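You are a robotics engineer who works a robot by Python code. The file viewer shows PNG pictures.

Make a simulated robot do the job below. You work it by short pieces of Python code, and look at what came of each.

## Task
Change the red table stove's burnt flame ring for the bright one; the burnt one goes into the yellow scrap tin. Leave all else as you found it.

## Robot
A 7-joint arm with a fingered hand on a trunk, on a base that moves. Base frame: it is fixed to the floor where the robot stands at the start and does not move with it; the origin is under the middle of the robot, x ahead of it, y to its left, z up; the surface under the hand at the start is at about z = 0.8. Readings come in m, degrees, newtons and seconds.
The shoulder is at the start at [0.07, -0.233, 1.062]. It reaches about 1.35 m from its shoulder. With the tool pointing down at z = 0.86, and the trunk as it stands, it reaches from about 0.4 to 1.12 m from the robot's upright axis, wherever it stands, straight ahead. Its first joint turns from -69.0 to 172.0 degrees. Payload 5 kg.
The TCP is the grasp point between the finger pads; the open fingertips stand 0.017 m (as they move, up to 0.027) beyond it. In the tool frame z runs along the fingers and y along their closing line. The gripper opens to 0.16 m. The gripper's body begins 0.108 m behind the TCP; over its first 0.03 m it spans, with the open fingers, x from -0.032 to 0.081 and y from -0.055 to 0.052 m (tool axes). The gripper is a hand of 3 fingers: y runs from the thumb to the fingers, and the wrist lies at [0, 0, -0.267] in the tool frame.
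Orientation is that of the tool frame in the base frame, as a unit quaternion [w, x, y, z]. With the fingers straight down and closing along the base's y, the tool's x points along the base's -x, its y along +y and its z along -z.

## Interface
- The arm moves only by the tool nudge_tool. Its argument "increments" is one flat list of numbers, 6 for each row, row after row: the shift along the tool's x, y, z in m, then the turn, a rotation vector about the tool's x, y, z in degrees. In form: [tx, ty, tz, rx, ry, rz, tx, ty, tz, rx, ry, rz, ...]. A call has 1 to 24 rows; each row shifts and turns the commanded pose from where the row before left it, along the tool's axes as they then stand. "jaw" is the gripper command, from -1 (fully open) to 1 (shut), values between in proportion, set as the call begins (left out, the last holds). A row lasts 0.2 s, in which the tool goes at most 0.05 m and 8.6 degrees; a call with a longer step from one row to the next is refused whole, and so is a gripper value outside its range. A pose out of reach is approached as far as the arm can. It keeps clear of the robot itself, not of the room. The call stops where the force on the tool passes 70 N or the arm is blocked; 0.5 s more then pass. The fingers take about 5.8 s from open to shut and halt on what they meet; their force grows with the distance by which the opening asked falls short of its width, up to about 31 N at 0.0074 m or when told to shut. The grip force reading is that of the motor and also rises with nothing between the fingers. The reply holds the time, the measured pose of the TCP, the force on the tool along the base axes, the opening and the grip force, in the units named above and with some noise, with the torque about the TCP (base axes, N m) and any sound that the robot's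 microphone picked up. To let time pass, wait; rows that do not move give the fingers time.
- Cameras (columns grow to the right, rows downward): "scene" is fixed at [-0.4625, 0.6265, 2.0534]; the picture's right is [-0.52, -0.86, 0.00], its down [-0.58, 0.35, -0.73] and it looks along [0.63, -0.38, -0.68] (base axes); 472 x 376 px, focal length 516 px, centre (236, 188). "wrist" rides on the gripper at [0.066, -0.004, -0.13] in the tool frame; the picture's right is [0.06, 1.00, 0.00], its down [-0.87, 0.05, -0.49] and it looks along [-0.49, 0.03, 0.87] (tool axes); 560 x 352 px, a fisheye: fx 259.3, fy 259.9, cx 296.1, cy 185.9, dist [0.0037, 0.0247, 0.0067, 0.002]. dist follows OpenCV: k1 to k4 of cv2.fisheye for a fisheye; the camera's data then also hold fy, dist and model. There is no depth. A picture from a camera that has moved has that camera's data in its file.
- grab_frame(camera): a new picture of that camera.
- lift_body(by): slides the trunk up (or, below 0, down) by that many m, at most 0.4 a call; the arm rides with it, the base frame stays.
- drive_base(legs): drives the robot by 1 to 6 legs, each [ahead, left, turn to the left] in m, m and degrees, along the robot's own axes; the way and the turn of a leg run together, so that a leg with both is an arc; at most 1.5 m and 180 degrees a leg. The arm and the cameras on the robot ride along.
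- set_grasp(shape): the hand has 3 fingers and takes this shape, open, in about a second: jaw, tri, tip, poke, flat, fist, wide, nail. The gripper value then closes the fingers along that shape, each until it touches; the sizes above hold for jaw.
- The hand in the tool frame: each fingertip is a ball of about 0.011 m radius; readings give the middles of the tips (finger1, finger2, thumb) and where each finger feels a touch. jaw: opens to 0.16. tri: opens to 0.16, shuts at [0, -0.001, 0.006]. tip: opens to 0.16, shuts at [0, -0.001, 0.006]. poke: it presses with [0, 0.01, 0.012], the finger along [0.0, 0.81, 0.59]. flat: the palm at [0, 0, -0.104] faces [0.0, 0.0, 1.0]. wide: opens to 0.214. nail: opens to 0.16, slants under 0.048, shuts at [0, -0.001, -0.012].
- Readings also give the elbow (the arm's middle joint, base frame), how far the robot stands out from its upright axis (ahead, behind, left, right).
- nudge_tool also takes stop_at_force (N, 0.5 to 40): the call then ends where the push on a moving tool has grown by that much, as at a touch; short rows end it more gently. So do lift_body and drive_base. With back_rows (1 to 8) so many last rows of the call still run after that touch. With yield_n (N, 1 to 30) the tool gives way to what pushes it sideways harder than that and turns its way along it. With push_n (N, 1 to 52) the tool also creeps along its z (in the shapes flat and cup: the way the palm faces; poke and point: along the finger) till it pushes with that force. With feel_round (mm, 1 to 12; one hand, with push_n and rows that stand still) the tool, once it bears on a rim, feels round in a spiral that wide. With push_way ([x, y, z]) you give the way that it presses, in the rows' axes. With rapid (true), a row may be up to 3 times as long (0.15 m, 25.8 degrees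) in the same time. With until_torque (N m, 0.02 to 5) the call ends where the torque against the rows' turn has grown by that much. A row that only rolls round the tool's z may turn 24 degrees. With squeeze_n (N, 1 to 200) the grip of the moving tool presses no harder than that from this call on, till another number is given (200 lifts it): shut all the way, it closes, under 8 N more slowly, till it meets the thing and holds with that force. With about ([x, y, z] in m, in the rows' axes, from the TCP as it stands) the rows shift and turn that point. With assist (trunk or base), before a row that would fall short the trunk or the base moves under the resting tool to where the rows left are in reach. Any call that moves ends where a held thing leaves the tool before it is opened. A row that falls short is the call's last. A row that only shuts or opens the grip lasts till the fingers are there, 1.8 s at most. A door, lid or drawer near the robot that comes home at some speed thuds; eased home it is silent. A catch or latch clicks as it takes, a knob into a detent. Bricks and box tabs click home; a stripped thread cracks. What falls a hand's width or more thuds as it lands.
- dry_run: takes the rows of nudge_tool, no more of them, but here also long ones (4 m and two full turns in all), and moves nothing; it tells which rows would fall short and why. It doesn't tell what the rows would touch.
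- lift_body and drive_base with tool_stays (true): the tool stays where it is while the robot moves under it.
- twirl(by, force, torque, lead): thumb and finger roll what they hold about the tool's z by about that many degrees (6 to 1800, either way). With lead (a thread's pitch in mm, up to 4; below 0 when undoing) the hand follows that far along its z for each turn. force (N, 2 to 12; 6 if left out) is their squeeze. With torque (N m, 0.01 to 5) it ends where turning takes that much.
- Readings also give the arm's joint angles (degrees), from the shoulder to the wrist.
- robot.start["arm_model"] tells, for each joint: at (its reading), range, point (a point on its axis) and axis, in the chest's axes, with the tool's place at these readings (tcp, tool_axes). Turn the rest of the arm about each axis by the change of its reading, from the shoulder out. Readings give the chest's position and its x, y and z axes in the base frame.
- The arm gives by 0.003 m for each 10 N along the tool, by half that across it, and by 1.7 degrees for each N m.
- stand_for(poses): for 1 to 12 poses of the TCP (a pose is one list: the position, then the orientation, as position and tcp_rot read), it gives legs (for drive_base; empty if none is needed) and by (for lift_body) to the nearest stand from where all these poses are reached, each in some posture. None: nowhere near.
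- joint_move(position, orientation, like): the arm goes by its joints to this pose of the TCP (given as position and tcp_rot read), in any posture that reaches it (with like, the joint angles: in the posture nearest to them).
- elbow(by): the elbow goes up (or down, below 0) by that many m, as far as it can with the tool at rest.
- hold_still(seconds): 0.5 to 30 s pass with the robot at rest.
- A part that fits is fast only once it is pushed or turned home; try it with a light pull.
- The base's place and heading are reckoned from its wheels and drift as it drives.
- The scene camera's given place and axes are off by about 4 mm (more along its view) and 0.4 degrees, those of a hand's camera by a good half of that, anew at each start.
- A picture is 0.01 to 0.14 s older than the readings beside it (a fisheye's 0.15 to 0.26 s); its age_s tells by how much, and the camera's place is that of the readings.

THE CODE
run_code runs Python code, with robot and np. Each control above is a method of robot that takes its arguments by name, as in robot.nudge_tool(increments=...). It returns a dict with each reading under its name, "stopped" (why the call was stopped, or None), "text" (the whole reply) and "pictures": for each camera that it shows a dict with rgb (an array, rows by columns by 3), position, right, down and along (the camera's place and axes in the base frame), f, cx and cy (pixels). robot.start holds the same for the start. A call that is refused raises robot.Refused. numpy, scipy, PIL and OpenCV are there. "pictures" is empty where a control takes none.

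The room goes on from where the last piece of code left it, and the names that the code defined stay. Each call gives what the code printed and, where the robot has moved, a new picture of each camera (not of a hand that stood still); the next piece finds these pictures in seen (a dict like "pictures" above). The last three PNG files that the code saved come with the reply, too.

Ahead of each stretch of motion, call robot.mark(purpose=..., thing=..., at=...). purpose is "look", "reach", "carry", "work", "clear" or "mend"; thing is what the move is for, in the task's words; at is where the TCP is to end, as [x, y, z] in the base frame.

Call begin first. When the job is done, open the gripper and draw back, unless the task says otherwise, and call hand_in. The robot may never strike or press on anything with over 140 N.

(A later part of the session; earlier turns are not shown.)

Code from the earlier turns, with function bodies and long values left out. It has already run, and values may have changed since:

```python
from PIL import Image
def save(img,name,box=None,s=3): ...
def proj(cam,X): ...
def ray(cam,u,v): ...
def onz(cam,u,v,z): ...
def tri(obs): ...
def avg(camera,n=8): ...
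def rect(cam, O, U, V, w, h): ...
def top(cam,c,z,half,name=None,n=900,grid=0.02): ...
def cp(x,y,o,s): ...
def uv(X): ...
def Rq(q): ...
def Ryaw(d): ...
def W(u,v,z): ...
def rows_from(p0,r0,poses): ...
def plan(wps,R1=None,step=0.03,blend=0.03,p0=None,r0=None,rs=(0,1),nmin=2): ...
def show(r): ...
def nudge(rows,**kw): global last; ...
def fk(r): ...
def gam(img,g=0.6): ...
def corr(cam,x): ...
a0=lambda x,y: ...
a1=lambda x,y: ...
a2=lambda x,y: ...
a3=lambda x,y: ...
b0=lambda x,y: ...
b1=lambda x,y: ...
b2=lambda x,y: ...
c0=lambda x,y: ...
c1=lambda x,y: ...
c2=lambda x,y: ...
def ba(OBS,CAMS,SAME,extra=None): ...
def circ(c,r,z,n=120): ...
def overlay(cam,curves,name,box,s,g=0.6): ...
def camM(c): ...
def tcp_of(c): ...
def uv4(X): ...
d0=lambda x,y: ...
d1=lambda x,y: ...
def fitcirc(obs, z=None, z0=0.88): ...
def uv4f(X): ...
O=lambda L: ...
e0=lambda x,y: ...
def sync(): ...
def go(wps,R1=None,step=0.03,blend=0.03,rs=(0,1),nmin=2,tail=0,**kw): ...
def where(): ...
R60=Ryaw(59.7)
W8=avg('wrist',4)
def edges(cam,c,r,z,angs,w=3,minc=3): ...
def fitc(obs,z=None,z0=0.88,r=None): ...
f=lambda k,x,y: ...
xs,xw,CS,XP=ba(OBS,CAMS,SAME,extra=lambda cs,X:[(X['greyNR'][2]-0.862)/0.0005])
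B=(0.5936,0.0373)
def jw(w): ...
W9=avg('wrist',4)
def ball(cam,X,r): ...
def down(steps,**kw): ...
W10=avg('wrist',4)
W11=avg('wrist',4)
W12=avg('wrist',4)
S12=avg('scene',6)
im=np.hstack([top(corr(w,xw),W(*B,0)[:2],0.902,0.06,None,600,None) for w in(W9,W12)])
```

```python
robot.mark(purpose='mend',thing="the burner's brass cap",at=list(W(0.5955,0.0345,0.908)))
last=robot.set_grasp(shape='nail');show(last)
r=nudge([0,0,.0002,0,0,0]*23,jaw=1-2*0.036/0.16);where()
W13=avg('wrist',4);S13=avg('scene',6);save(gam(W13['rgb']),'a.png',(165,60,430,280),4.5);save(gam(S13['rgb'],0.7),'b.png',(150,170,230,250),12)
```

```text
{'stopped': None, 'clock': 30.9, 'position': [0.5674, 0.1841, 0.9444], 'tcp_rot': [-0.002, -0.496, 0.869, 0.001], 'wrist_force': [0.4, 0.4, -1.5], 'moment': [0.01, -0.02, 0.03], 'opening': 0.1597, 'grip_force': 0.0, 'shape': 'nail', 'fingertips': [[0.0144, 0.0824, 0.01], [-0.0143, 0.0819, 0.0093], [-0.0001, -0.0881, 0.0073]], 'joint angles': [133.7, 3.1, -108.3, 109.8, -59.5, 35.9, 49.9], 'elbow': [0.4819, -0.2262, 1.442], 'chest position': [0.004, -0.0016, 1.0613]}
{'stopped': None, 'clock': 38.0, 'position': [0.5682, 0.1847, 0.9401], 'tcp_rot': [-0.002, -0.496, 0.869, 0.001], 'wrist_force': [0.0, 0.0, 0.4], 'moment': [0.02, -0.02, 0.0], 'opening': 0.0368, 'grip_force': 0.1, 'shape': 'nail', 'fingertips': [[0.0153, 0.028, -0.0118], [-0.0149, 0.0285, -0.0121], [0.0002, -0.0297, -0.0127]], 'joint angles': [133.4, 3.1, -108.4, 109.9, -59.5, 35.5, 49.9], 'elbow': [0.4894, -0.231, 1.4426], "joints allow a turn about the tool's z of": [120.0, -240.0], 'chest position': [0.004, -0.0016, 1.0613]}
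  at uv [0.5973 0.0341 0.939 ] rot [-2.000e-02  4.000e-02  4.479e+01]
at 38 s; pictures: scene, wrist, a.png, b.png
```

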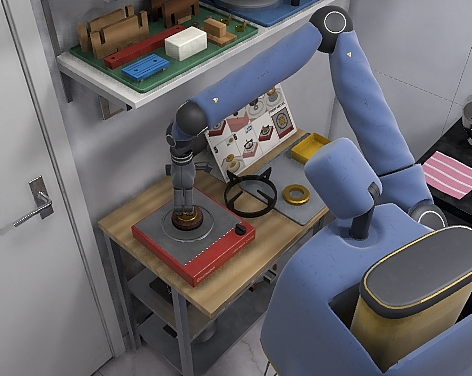

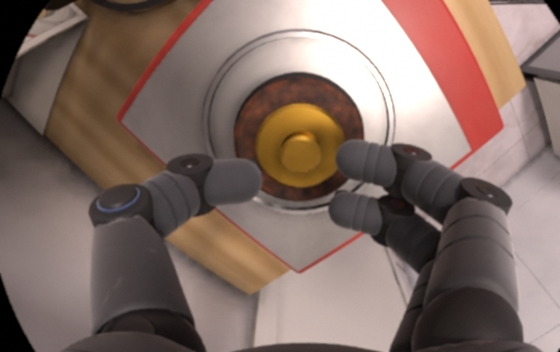

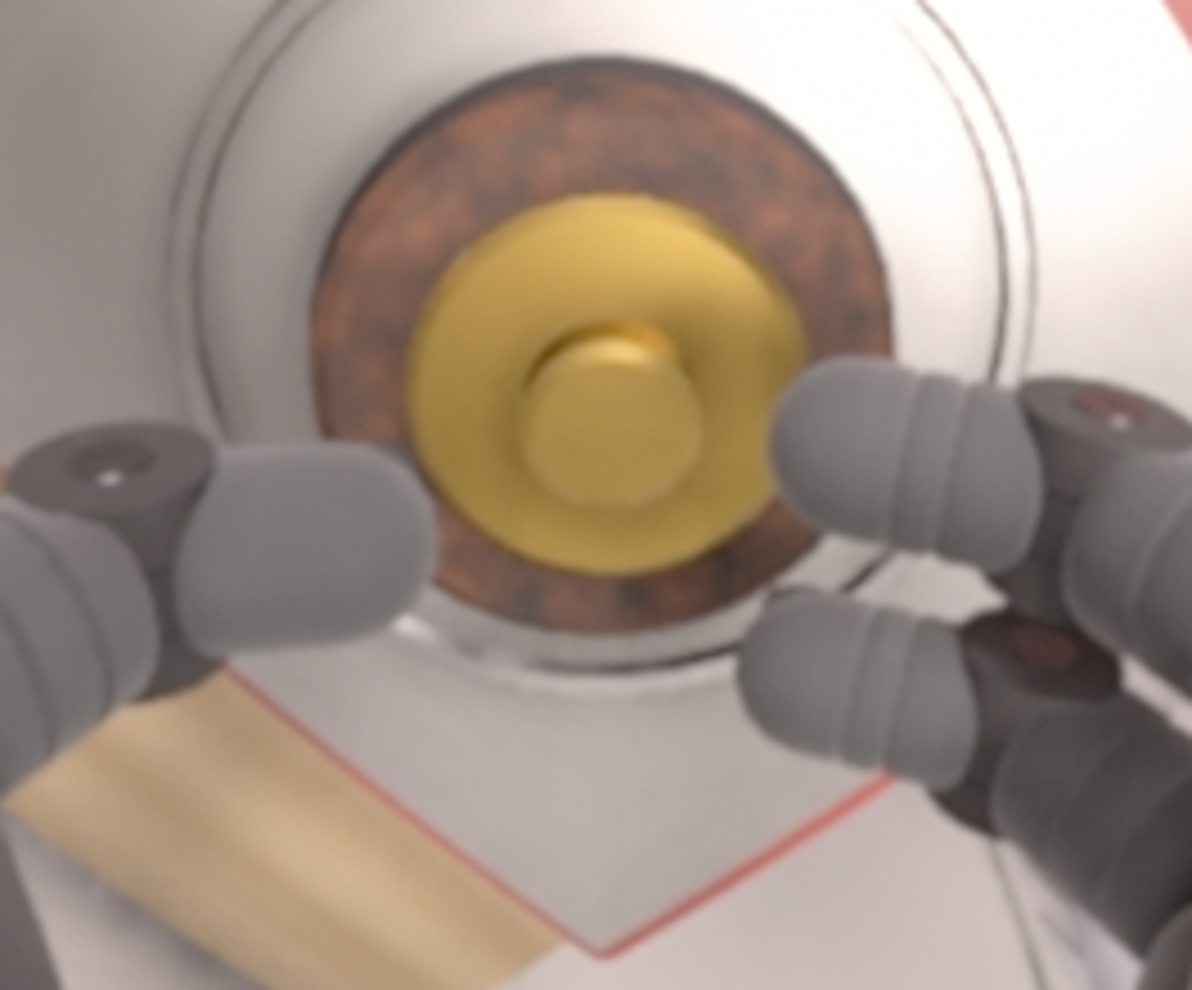

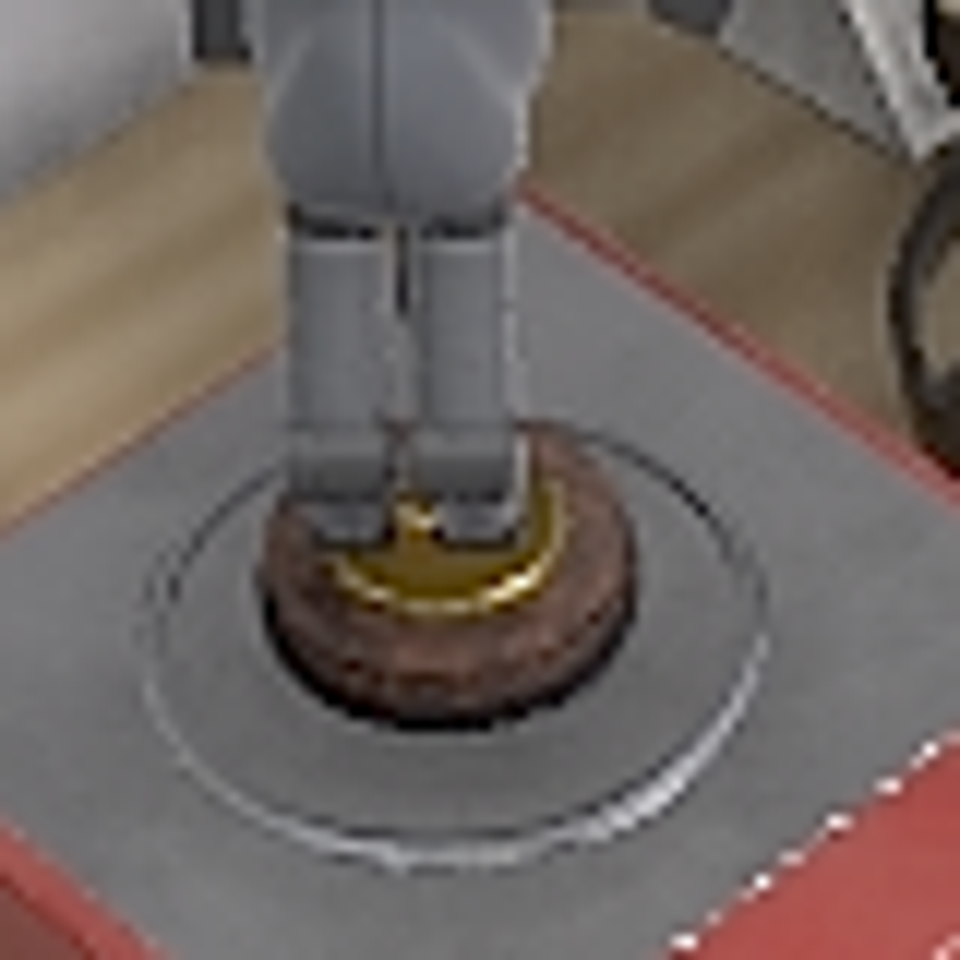

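```python
p,R=sync();d=R.inv().apply(W(0.5963,0.0334,p[2])-p)
st=[.005]*5+[.003,.002]+[.0012]*8
rows=[]
for i,s in enumerate(st): rows+=[d[0]/3*(i<3),d[1]/3*(i<3),s,0,0,0]
r=nudge([float(x) for x in rows],jaw=1-2*0.031/0.16,stop_at_force=2.5);where()
W14=avg('wrist',4);save(gam(W14['rgb']),'a.png',(165,60,430,280),4.5)
```

```text
{'stopped': "stopped in row 14: the force on the tool changed by as much as was asked; the commanded pose now lies on the row's line, as far along as the tool got", 'clock': 41.4, 'position': [0.5669, 0.1844, 0.9037], 'tcp_rot': [-0.002, -0.496, 0.869, 0.001], 'wrist_force': [-0.7, 0.6, 1.2], 'moment': [-0.02, 0.0, 0.03], 'opening': 0.0302, 'grip_force': 0.1, 'shape': 'nail', 'fingertips': [[0.0154, 0.0255, -0.0116], [-0.0154, 0.0255, -0.0117], [0.0001, -0.027, -0.013]], 'touch': [None, [-0.0169, 0.0204, -0.0013], None], 'joint angles': [130.7, 2.6, -109.1, 111.1, -58.9, 32.0, 51.0], 'elbow': [0.5064, -0.2233, 1.4202], "joints allow a turn about the tool's z of": [120.0, -240.0], 'chest position': [0.0041, -0.0016, 1.0613], 'stopped in row 14': "the force on the tool changed by as much as was asked; the commanded pose now lies on the row's line, as far along as the tool got"}
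  at uv [0.5947 0.034  0.9043] rot [ 0.07  0.09 44.82]
at 41 s; pictures: scene, wrist, a.png
```

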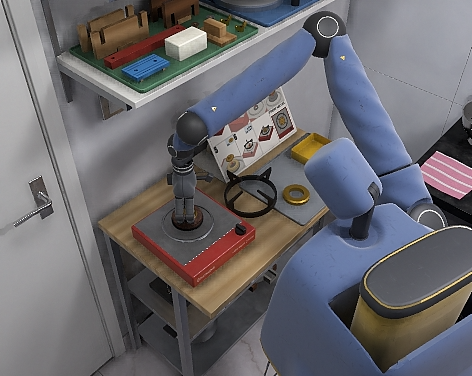

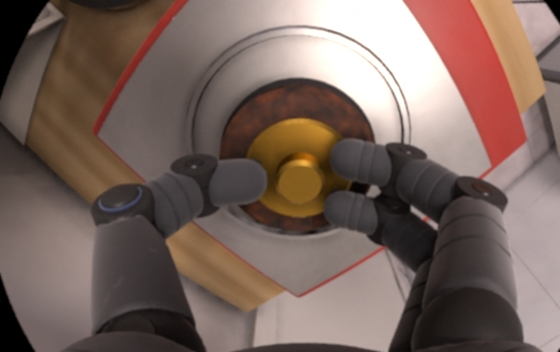

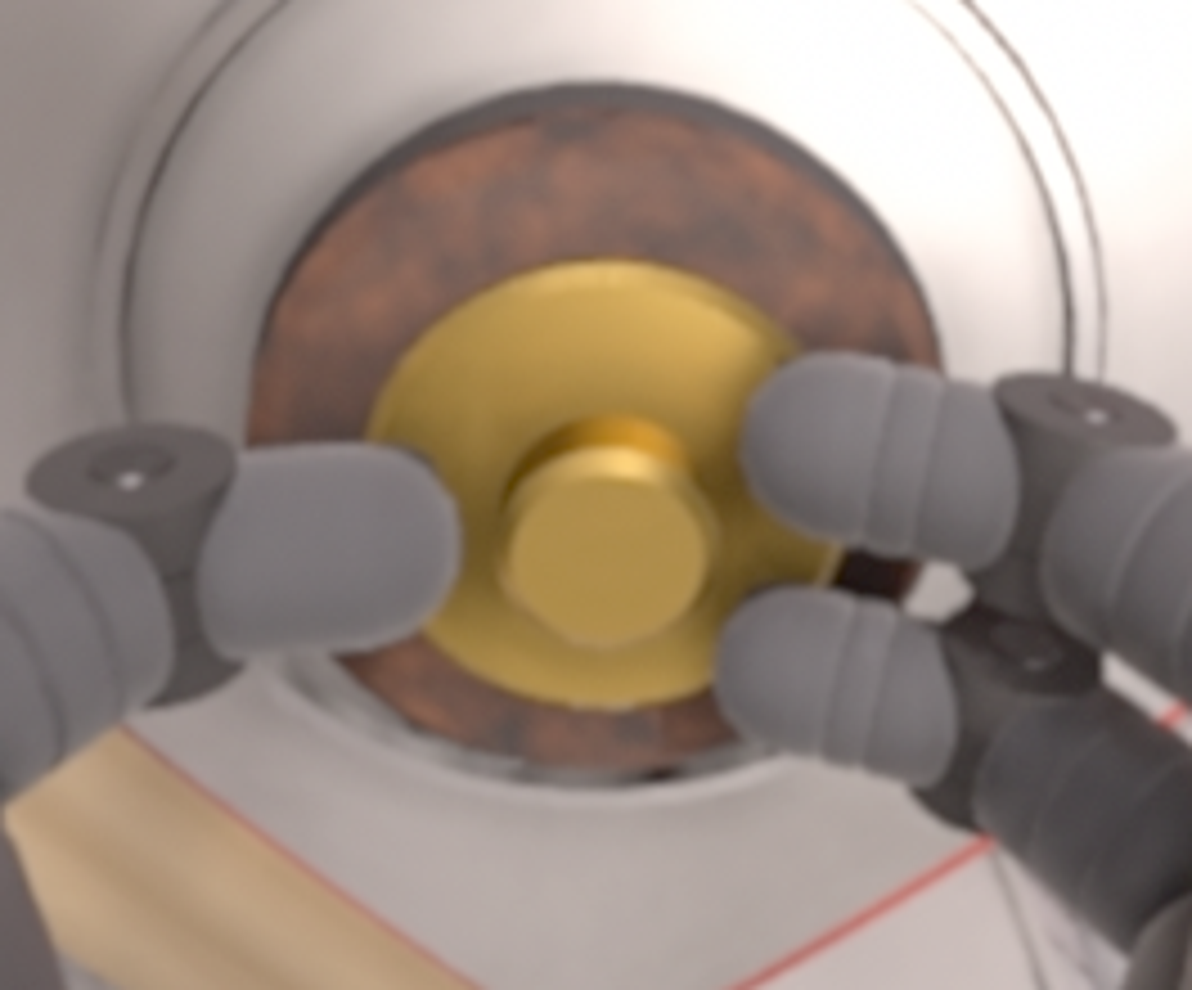

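```python
r=nudge([0,0,.001,0,0,0]+[0.]*12,jaw=1,squeeze_n=20,push_n=4);Cap_home,_=where()
W15=avg('wrist',4);save(gam(W15['rgb']),'a.png',(165,60,430,280),4.5)
```

```text
{'stopped': None, 'clock': 42.5, 'position': [0.5658, 0.1837, 0.9017], 'tcp_rot': [-0.002, -0.496, 0.869, 0.001], 'wrist_force': [0.5, 0.0, 3.7], 'mean force': [-0.13, -0.17, 3.97], 'moment': [0.03, 0.06, -0.02], 'opening': 0.0173, 'grip_force': 20.3, 'shape': 'nail', 'fingertips': [[0.014, 0.0158, -0.013], [-0.0153, 0.0172, -0.0129], [-0.0001, -0.0215, -0.0142]], 'touch': [[0.0113, 0.0105, -0.004], [-0.011, 0.0126, -0.0053], [-0.0002, -0.0138, -0.0109]], 'joint angles': [130.6, 2.6, -109.1, 111.1, -58.9, 31.8, 51.0], 'elbow': [0.5058, -0.2227, 1.419], "joints allow a turn about the tool's z of": [120.0, -240.0], 'chest position': [0.0039, -0.0016, 1.0614]}
  at uv [0.5939 0.0347 0.9025] rot [ 0.05  0.1  44.73]
at 42 s; pictures: scene, wrist, a.png
```

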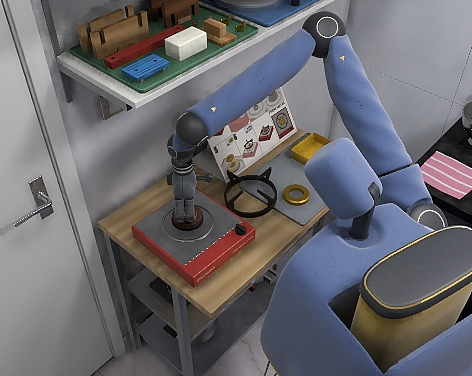

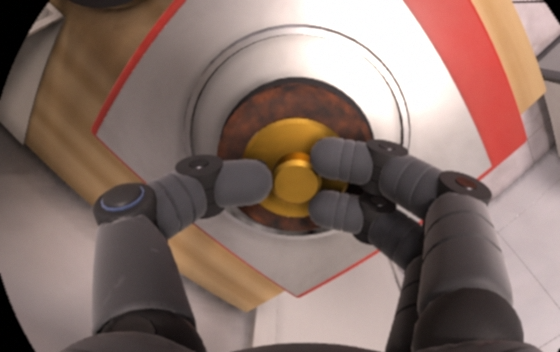

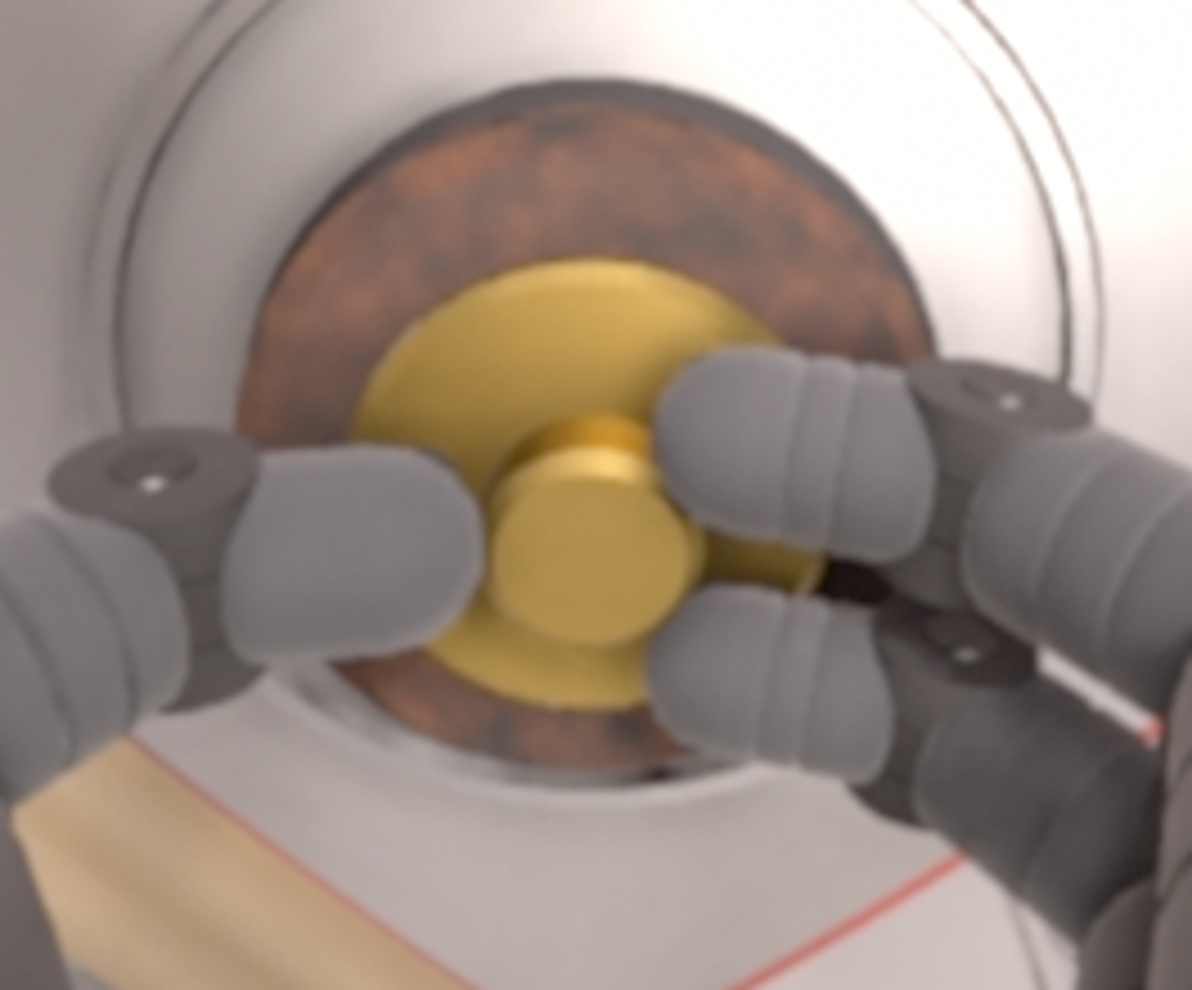

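```python
r=down([-.001,-.001,-.001,-.001,-.001,0,0,0])
W16=avg('wrist',4);save(gam(W16['rgb']),'a.png',(165,60,430,280),4.5)
```

```text
{'stopped': None, 'clock': 44.2, 'position': [0.5657, 0.1846, 0.9053], 'tcp_rot': [-0.002, -0.496, 0.869, 0.001], 'wrist_force': [-1.3, 0.4, -1.7], 'mean force': [-0.23, 0.67, -1.63], 'moment': [0.02, -0.01, -0.01], 'opening': 0.0149, 'grip_force': 19.9, 'shape': 'nail', 'fingertips': [[0.015, 0.0158, -0.0117], [-0.0149, 0.0168, -0.0114], [0.0005, -0.0208, -0.0145]], 'touch': [[0.0089, 0.0096, -0.0043], [-0.009, 0.0091, -0.0031], [0.0002, -0.0122, -0.0104]], 'joint angles': [130.8, 2.7, -108.9, 111.2, -59.1, 32.1, 51.0], 'elbow': [0.5048, -0.2221, 1.4204], "joints allow a turn about the tool's z of": [120.0, -240.0], 'chest position': [0.0042, -0.0014, 1.0613]}
  at uv [0.5929 0.0344 0.9059] rot [-2.000e-02  1.300e-01  4.481e+01]
at 44 s; pictures: scene, wrist, a.png
```

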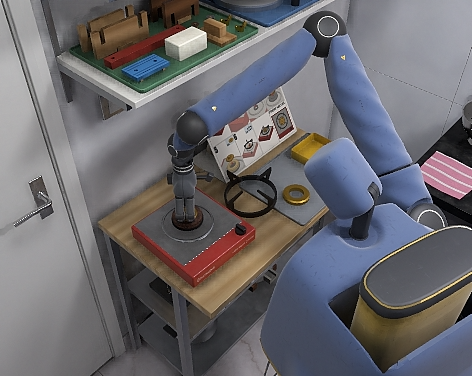

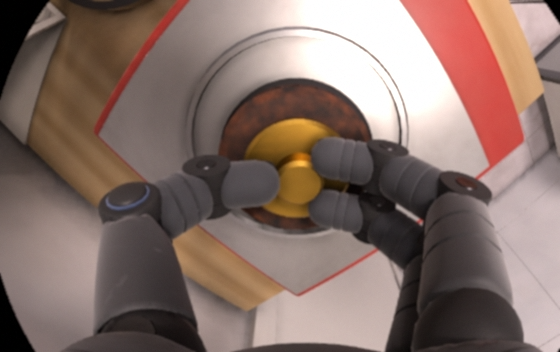

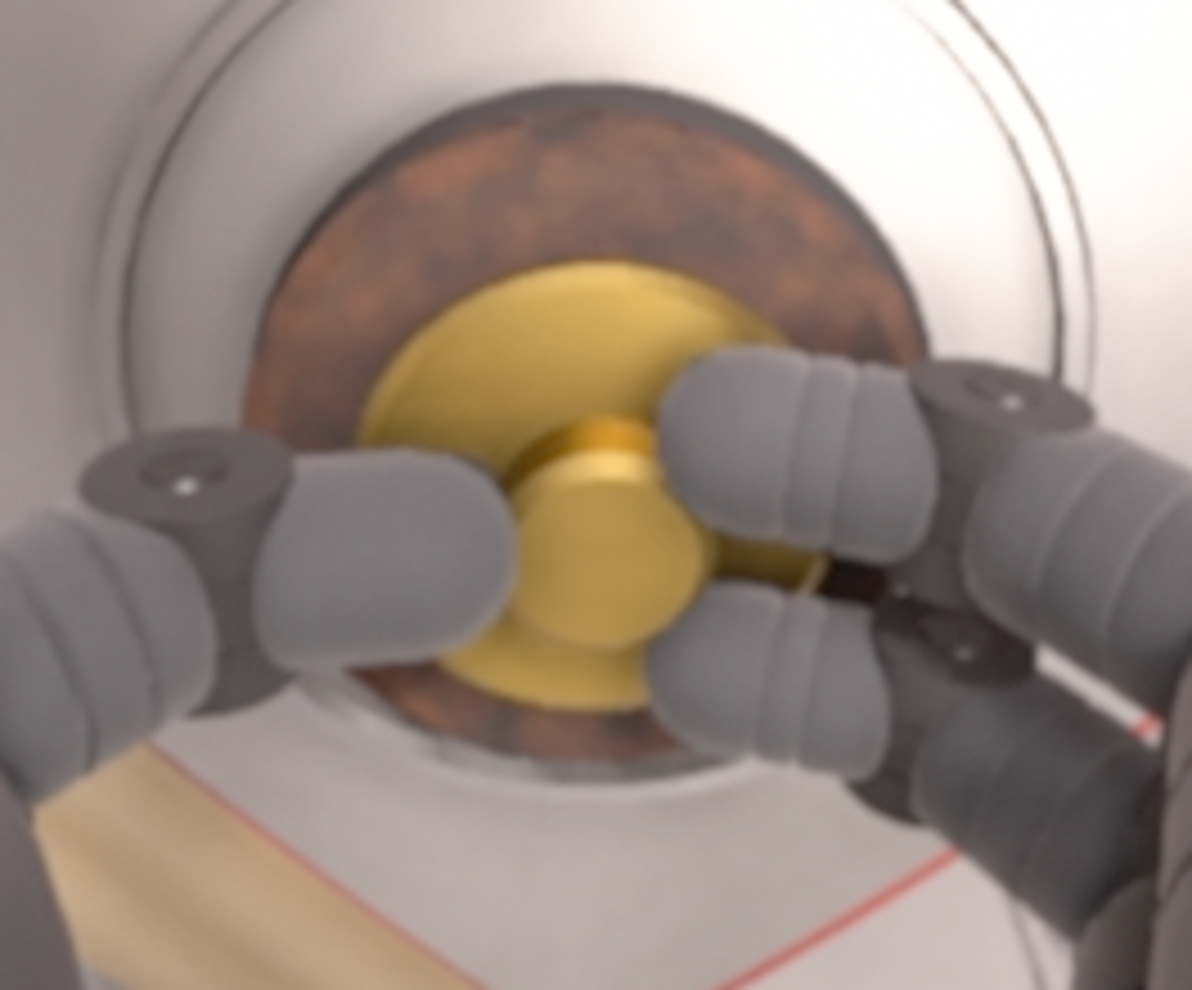

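```python
robot.mark(purpose='carry',thing="the burner's brass cap",at=list(W(0.505,0.125,0.872)))
r=down([-.001,-.002,-.003,-.003,-.003,-.002,0,0])
W17=avg('wrist',4);S17=avg('scene',6);save(gam(W17['rgb']),'a.png',(165,60,430,280),4.5);save(gam(S17['rgb'],0.7),'b.png',(150,170,230,250),12)
```

```text
{'stopped': None, 'clock': 46.1, 'position': [0.5682, 0.1845, 0.9214], 'tcp_rot': [-0.002, -0.496, 0.869, 0.001], 'wrist_force': [-1.4, -0.2, -0.9], 'mean force': [-0.07, -0.39, -1.43], 'moment': [-0.03, 0.02, 0.0], 'opening': 0.0144, 'grip_force': 19.6, 'shape': 'nail', 'fingertips': [[0.015, 0.0158, -0.0117], [-0.0149, 0.0168, -0.0114], [0.0005, -0.0208, -0.0145]], 'touch': [[0.0095, 0.0093, -0.0038], [-0.0086, 0.0091, -0.0047], [-0.0002, -0.0128, -0.0108]], 'joint angles': [131.6, 3.0, -108.3, 110.6, -59.7, 33.4, 50.4], 'elbow': [0.4969, -0.227, 1.4265], "joints allow a turn about the tool's z of": [120.0, -240.0], 'chest position': [0.0042, -0.0016, 1.0614]}
  at uv [0.5948 0.0334 0.9213] rot [-0.09  0.06 44.78]
at 46 s; pictures: scene, wrist, a.png, b.png
```

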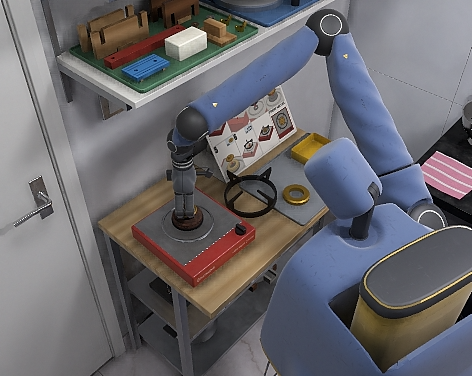

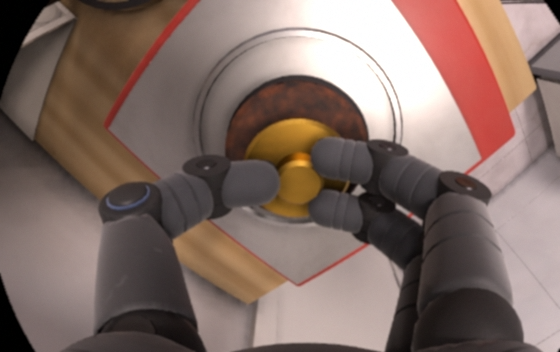

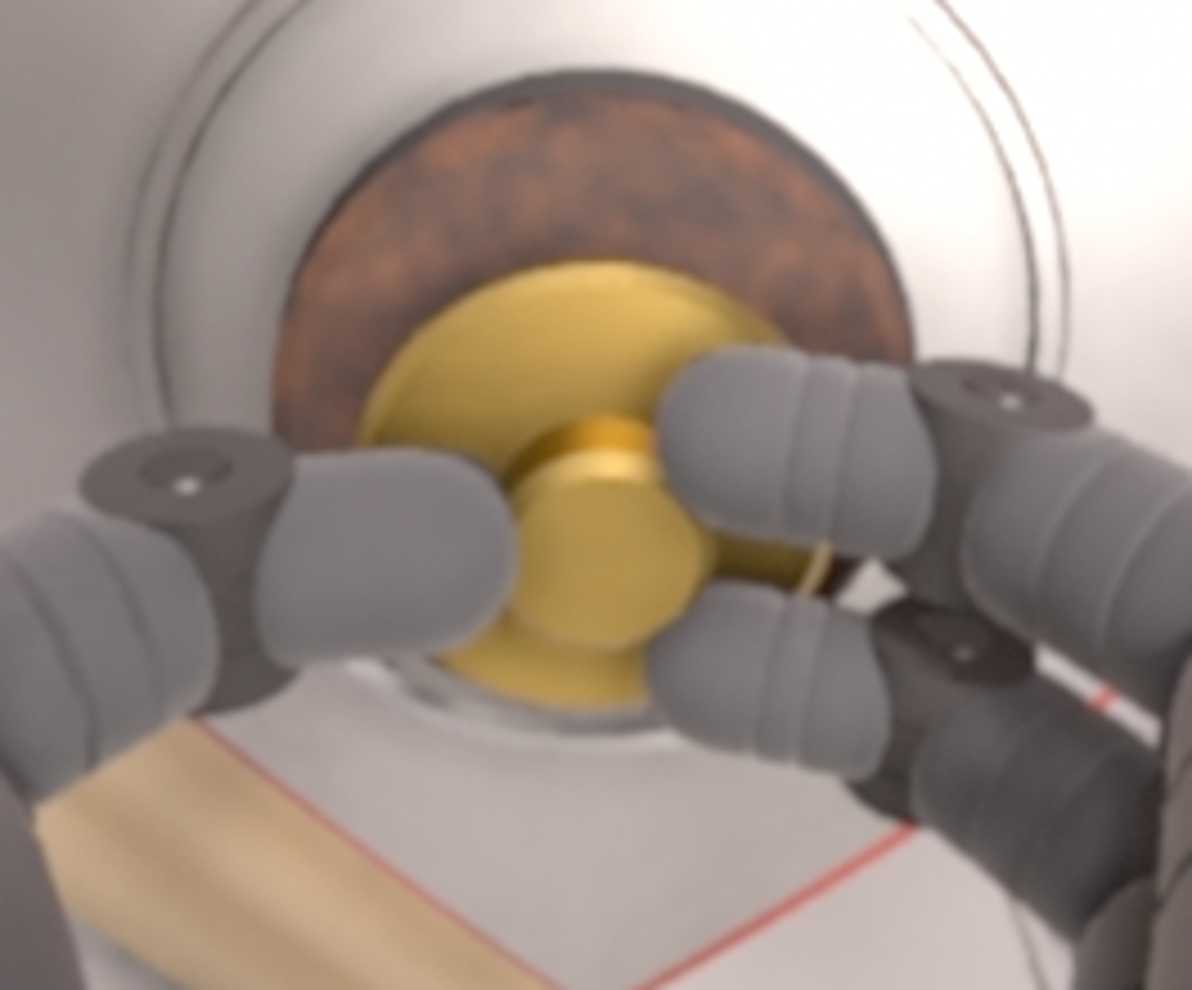

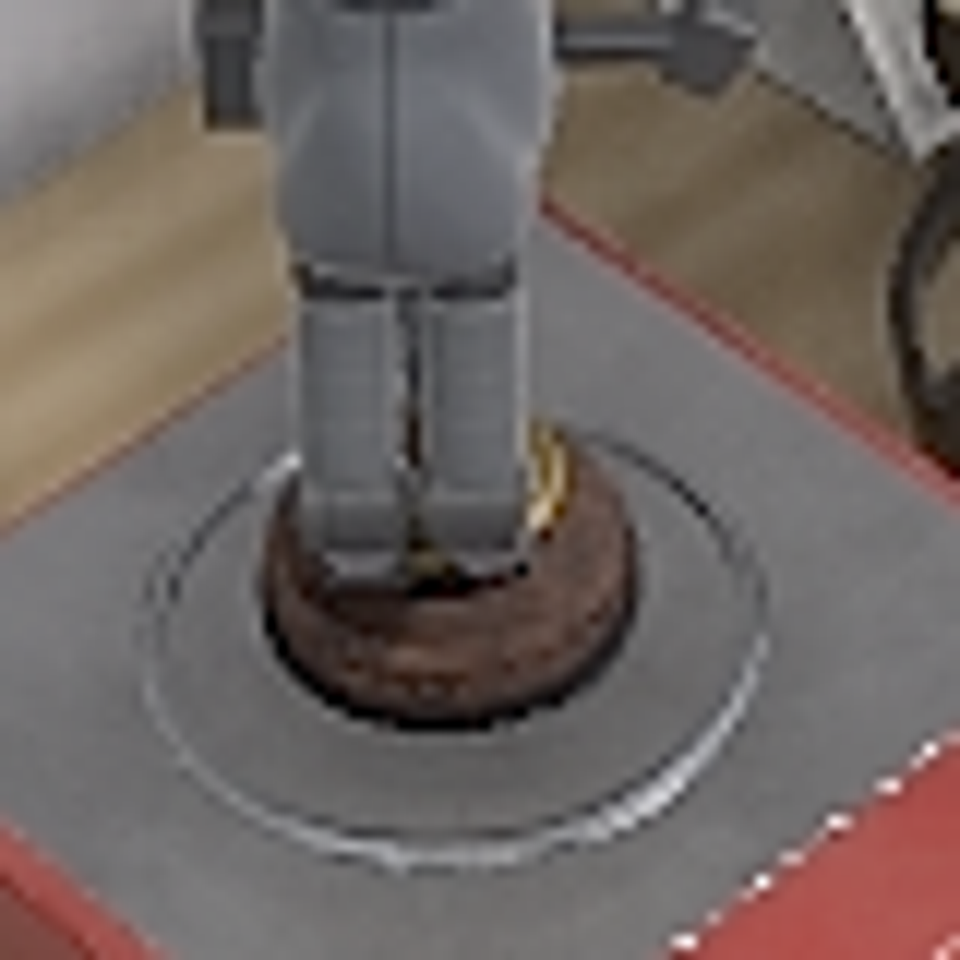

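```python
PC=(0.503,0.129)
r=go([W(0.594,0.034,0.932),W(*PC,0.932),W(*PC,0.888)],R60,step=0.011,blend=0.022)
W18=avg('wrist',4);S18=avg('scene',6);save(gam(W18['rgb']),'a.png',None,2.5);save(gam(S18['rgb'],0.7),'b.png',(140,180,240,280),10)
```

```text
{'stopped': None, 'clock': 50.4, 'position': [0.4534, 0.2547, 0.8881], 'tcp_rot': [-0.002, -0.496, 0.869, 0.001], 'wrist_force': [-0.2, 0.7, -1.6], 'moment': [-0.03, 0.01, -0.01], 'opening': 0.0143, 'grip_force': 20.3, 'shape': 'nail', 'fingertips': [[0.015, 0.0158, -0.0117], [-0.0149, 0.0168, -0.0114], [0.0005, -0.0208, -0.0145]], 'touch': [[0.0087, 0.0088, -0.0039], [-0.009, 0.0096, -0.0041], [0.0002, -0.0124, -0.0102]], 'joint angles': [129.8, -4.8, -101.0, 115.6, -58.6, 29.4, 65.3], 'elbow': [0.5003, -0.1511, 1.409], "joints allow a turn about the tool's z of": [110.0, -240.0], 'chest position': [0.005, -0.0006, 1.0618]}
  at uv [0.5033 0.1296 0.888 ] rot [-0.05  0.14 44.81]
at 50 s; pictures: scene, wrist, a.png, b.png
```

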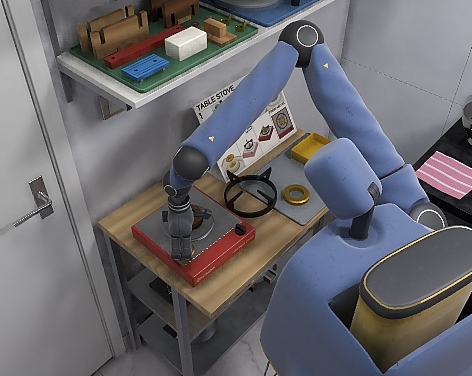

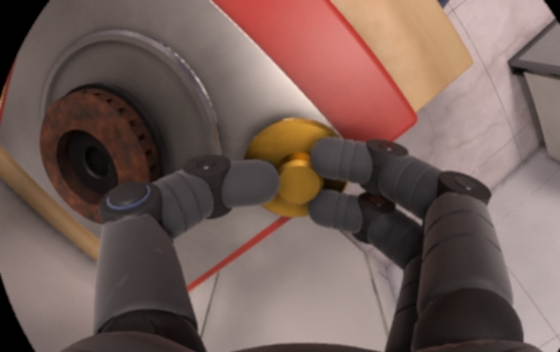

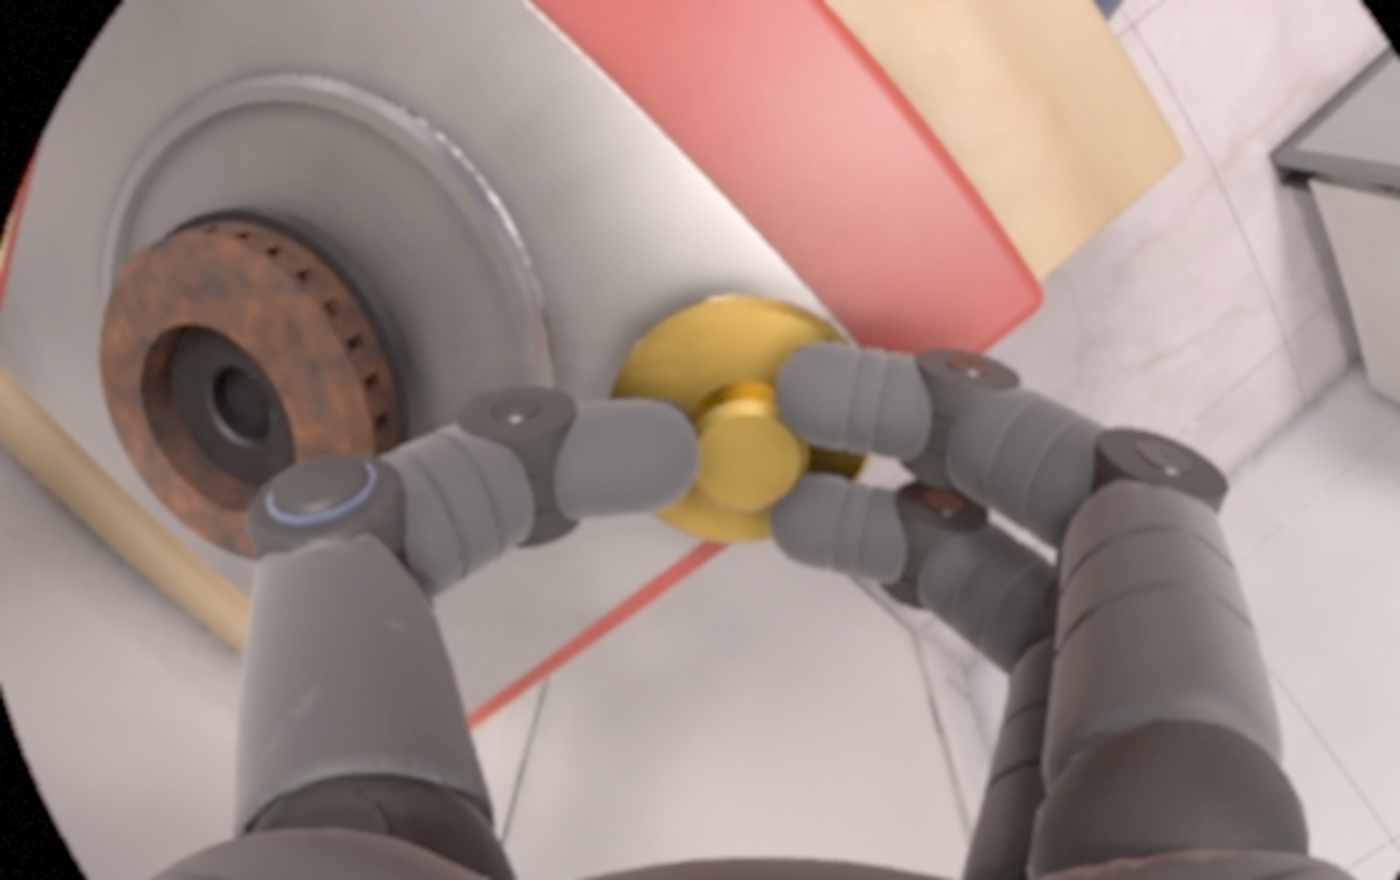

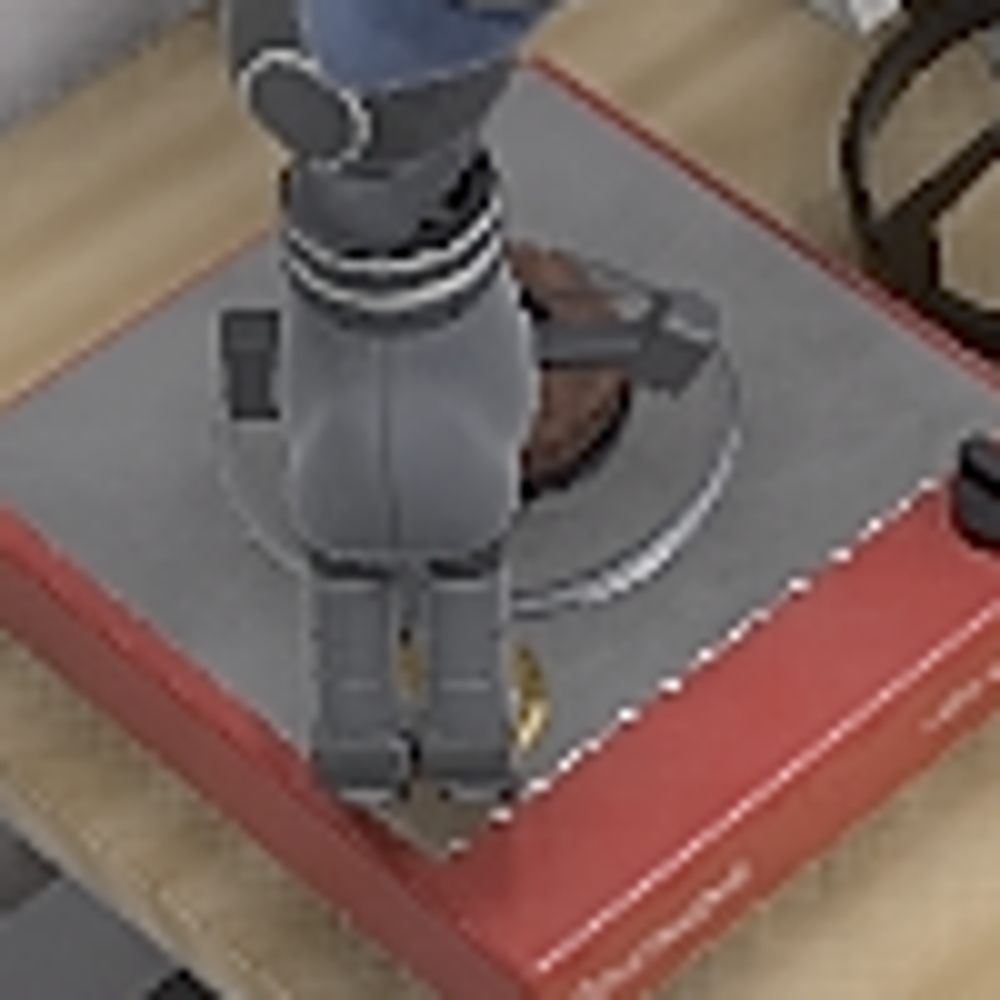

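```python
r=down([.004,.003,.002]+[.0015]*13,stop_at_force=2.5)
Cap_park,_=sync()
```

```text
{'stopped': "stopped in row 4: the force on the tool changed by as much as was asked; the commanded pose now lies on the row's line, as far along as the tool got", 'clock': 51.7, 'position': [0.4529, 0.2521, 0.8807], 'tcp_rot': [-0.002, -0.496, 0.869, 0.001], 'wrist_force': [0.0, -0.1, -0.4], 'moment': [-0.03, 0.03, 0.02], 'opening': 0.0147, 'grip_force': 19.8, 'shape': 'nail', 'fingertips': [[0.015, 0.0158, -0.0117], [-0.0149, 0.0168, -0.0114], [0.0005, -0.0208, -0.0145]], 'touch': [[0.0095, 0.0095, -0.0035], [-0.0093, 0.0099, -0.0038], [0.0002, -0.0146, -0.0106]], 'joint angles': [129.7, -5.0, -101.7, 115.7, -57.9, 28.9, 65.4], 'elbow': [0.5031, -0.1478, 1.4109], "joints allow a turn about the tool's z of": [110.0, -240.0], 'chest position': [0.0049, -0.0006, 1.0615], 'stopped in row 4': "the force on the tool changed by as much as was asked; the commanded pose now lies on the row's line, as far along as the tool got"}
  at uv [0.5028 0.1289 0.8821] rot [ 0.1   0.25 44.81]
at 52 s; pictures: scene, wrist
```

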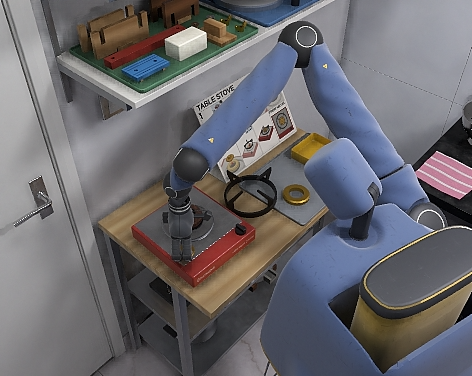

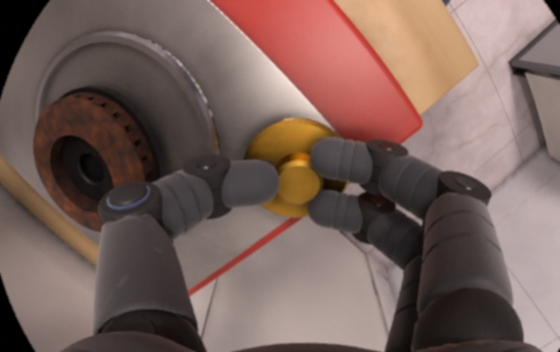

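```python
W19=avg('wrist',8);S19=avg('scene',10)
p,R=sync();c=corr(W19,xw)
for n,(a,b),xx in (('distal',(206,167),0.013),('mid',(125,195),0.016)):
    d=R.inv().apply(ray(c,a,b));o=R.inv().apply(c['position']-p);X=o+d*(xx-o[0])/d[0];print(n,X.round(4))
print('ring centre in tool',R.inv().apply(W(0.593,0.0355,0.901)-p))
B2=(0.593,0.036)
cv=[circ(B2,0.047,0.884),circ(B2,0.047,0.897),circ(B2,0.025,0.901),circ(B2,0.010,0.892),circ(B2,0.081,0.862)]
overlay(c,cv,'a.png',(20,70,180,240),7,0.5);save(gam(S19['rgb'],0.6),'b.png',(160,230,210,275),22)
save(gam(W19['rgb']),'c.png',(180,90,400,250),5)
```

```text
distal [ 0.013  -0.0418 -0.0238]
mid [ 0.016  -0.0656 -0.0567]
ring centre in tool [ 0.00189787 -0.12974695 -0.01943478]
at 52 s; pictures: a.png, b.png, c.png
```

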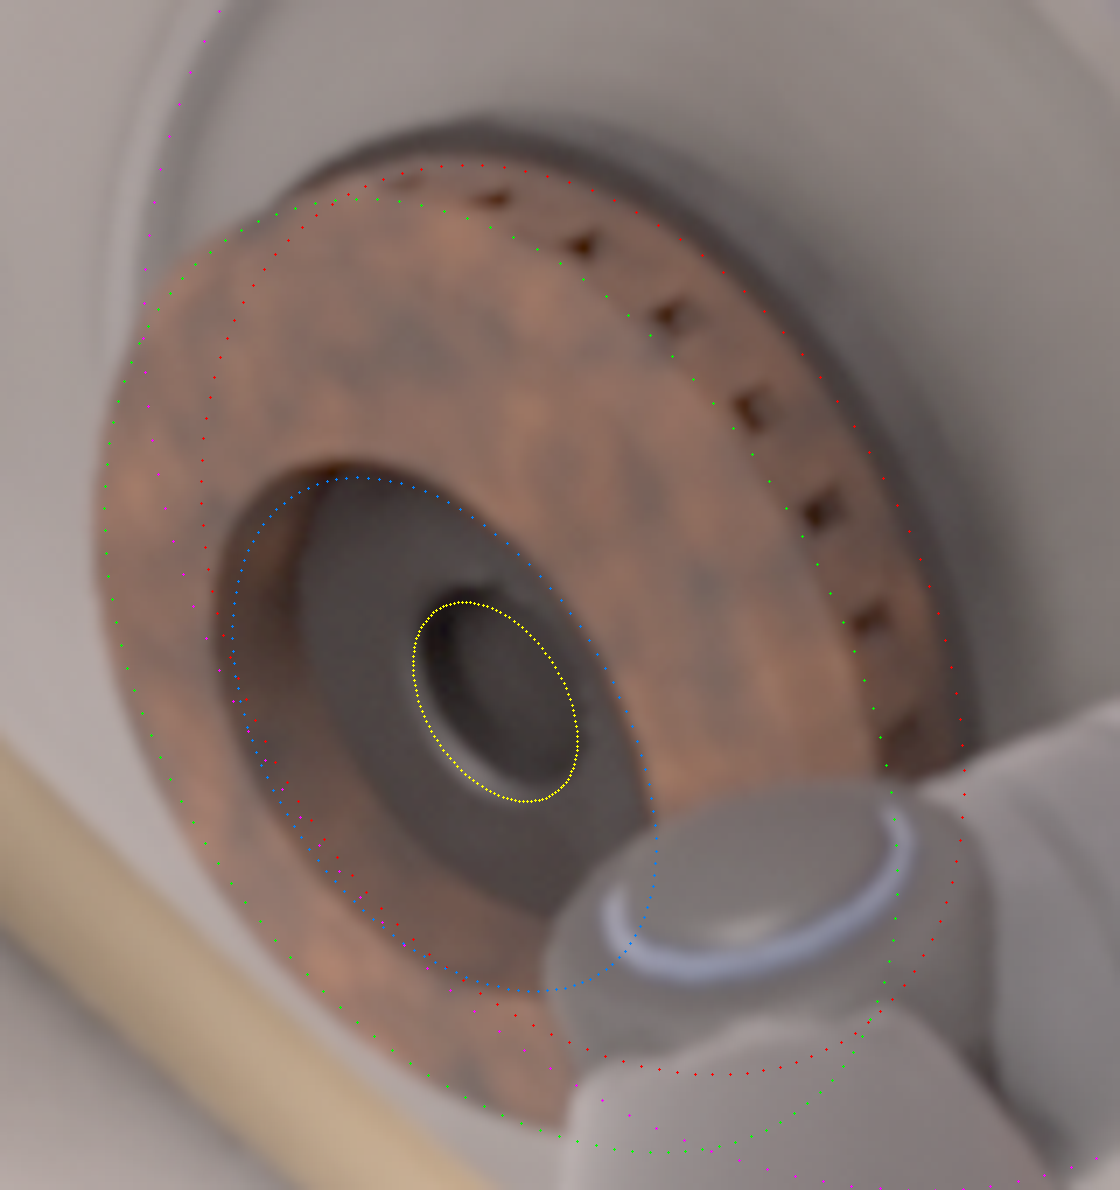

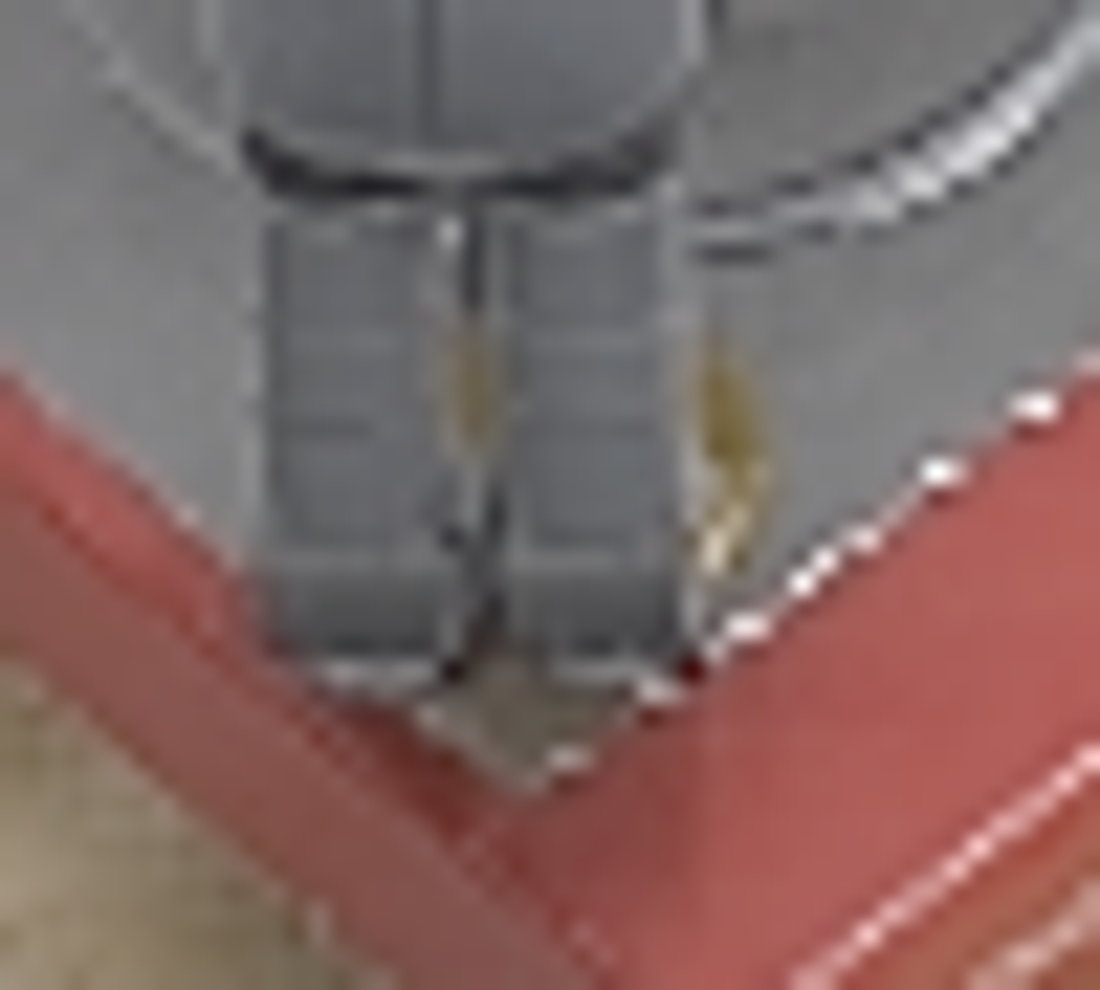

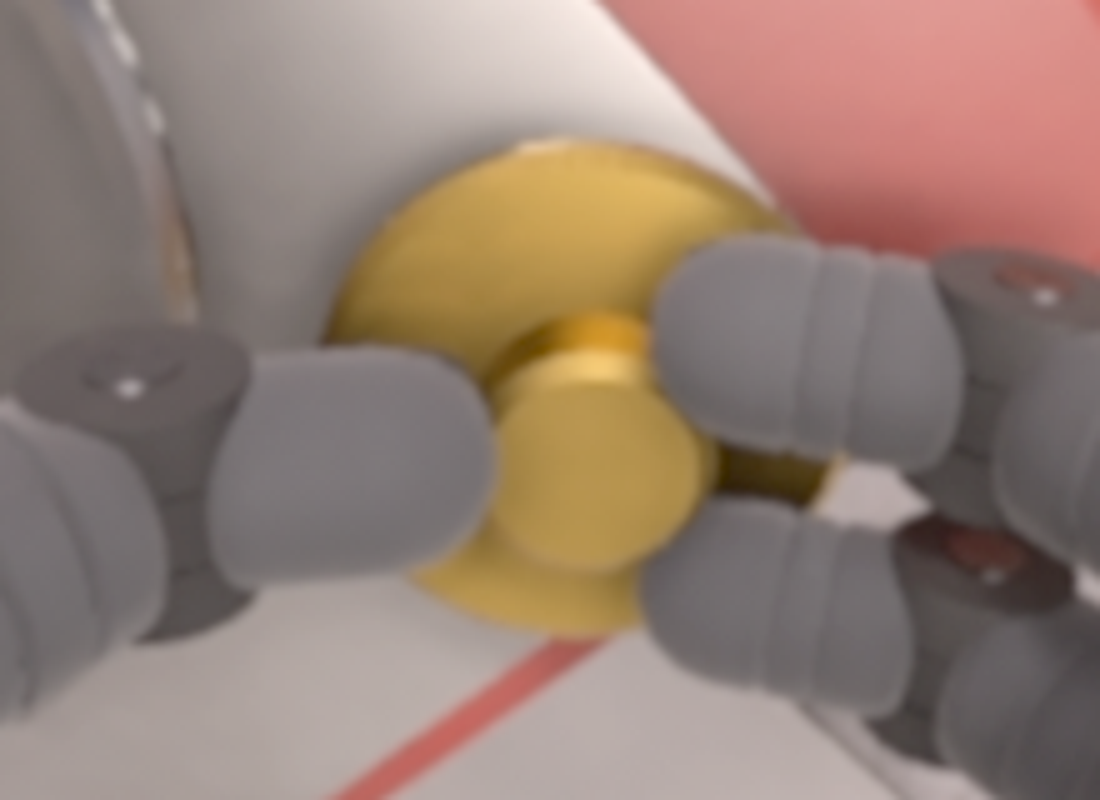

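```python
robot.mark(purpose='clear',thing="the burner's brass cap",at=list(W(*PC,0.935)))
r=nudge([0,0,.0004,0,0,0]+[0.]*6,jaw=1-2*0.036/0.16);where()
W20=avg('wrist',4);save(gam(W20['rgb']),'c.png',(180,90,400,250),5)
```

```text
{'stopped': None, 'clock': 53.2, 'position': [0.4528, 0.2522, 0.8809], 'tcp_rot': [-0.002, -0.496, 0.869, 0.001], 'wrist_force': [0.3, -0.5, 0.0], 'moment': [-0.05, 0.01, 0.0], 'opening': 0.0344, 'grip_force': 0.1, 'shape': 'nail', 'fingertips': [[0.0148, 0.0284, -0.0126], [-0.0149, 0.0282, -0.0117], [0.0003, -0.0303, -0.0127]], 'joint angles': [129.7, -5.0, -101.7, 115.7, -57.9, 28.9, 65.4], 'elbow': [0.5031, -0.1478, 1.4109], "joints allow a turn about the tool's z of": [110.0, -240.0], 'chest position': [0.0049, -0.0006, 1.0615]}
  at uv [0.5027 0.1291 0.8823] rot [ 0.09  0.24 44.81]
at 53 s; pictures: scene, wrist, c.png
```

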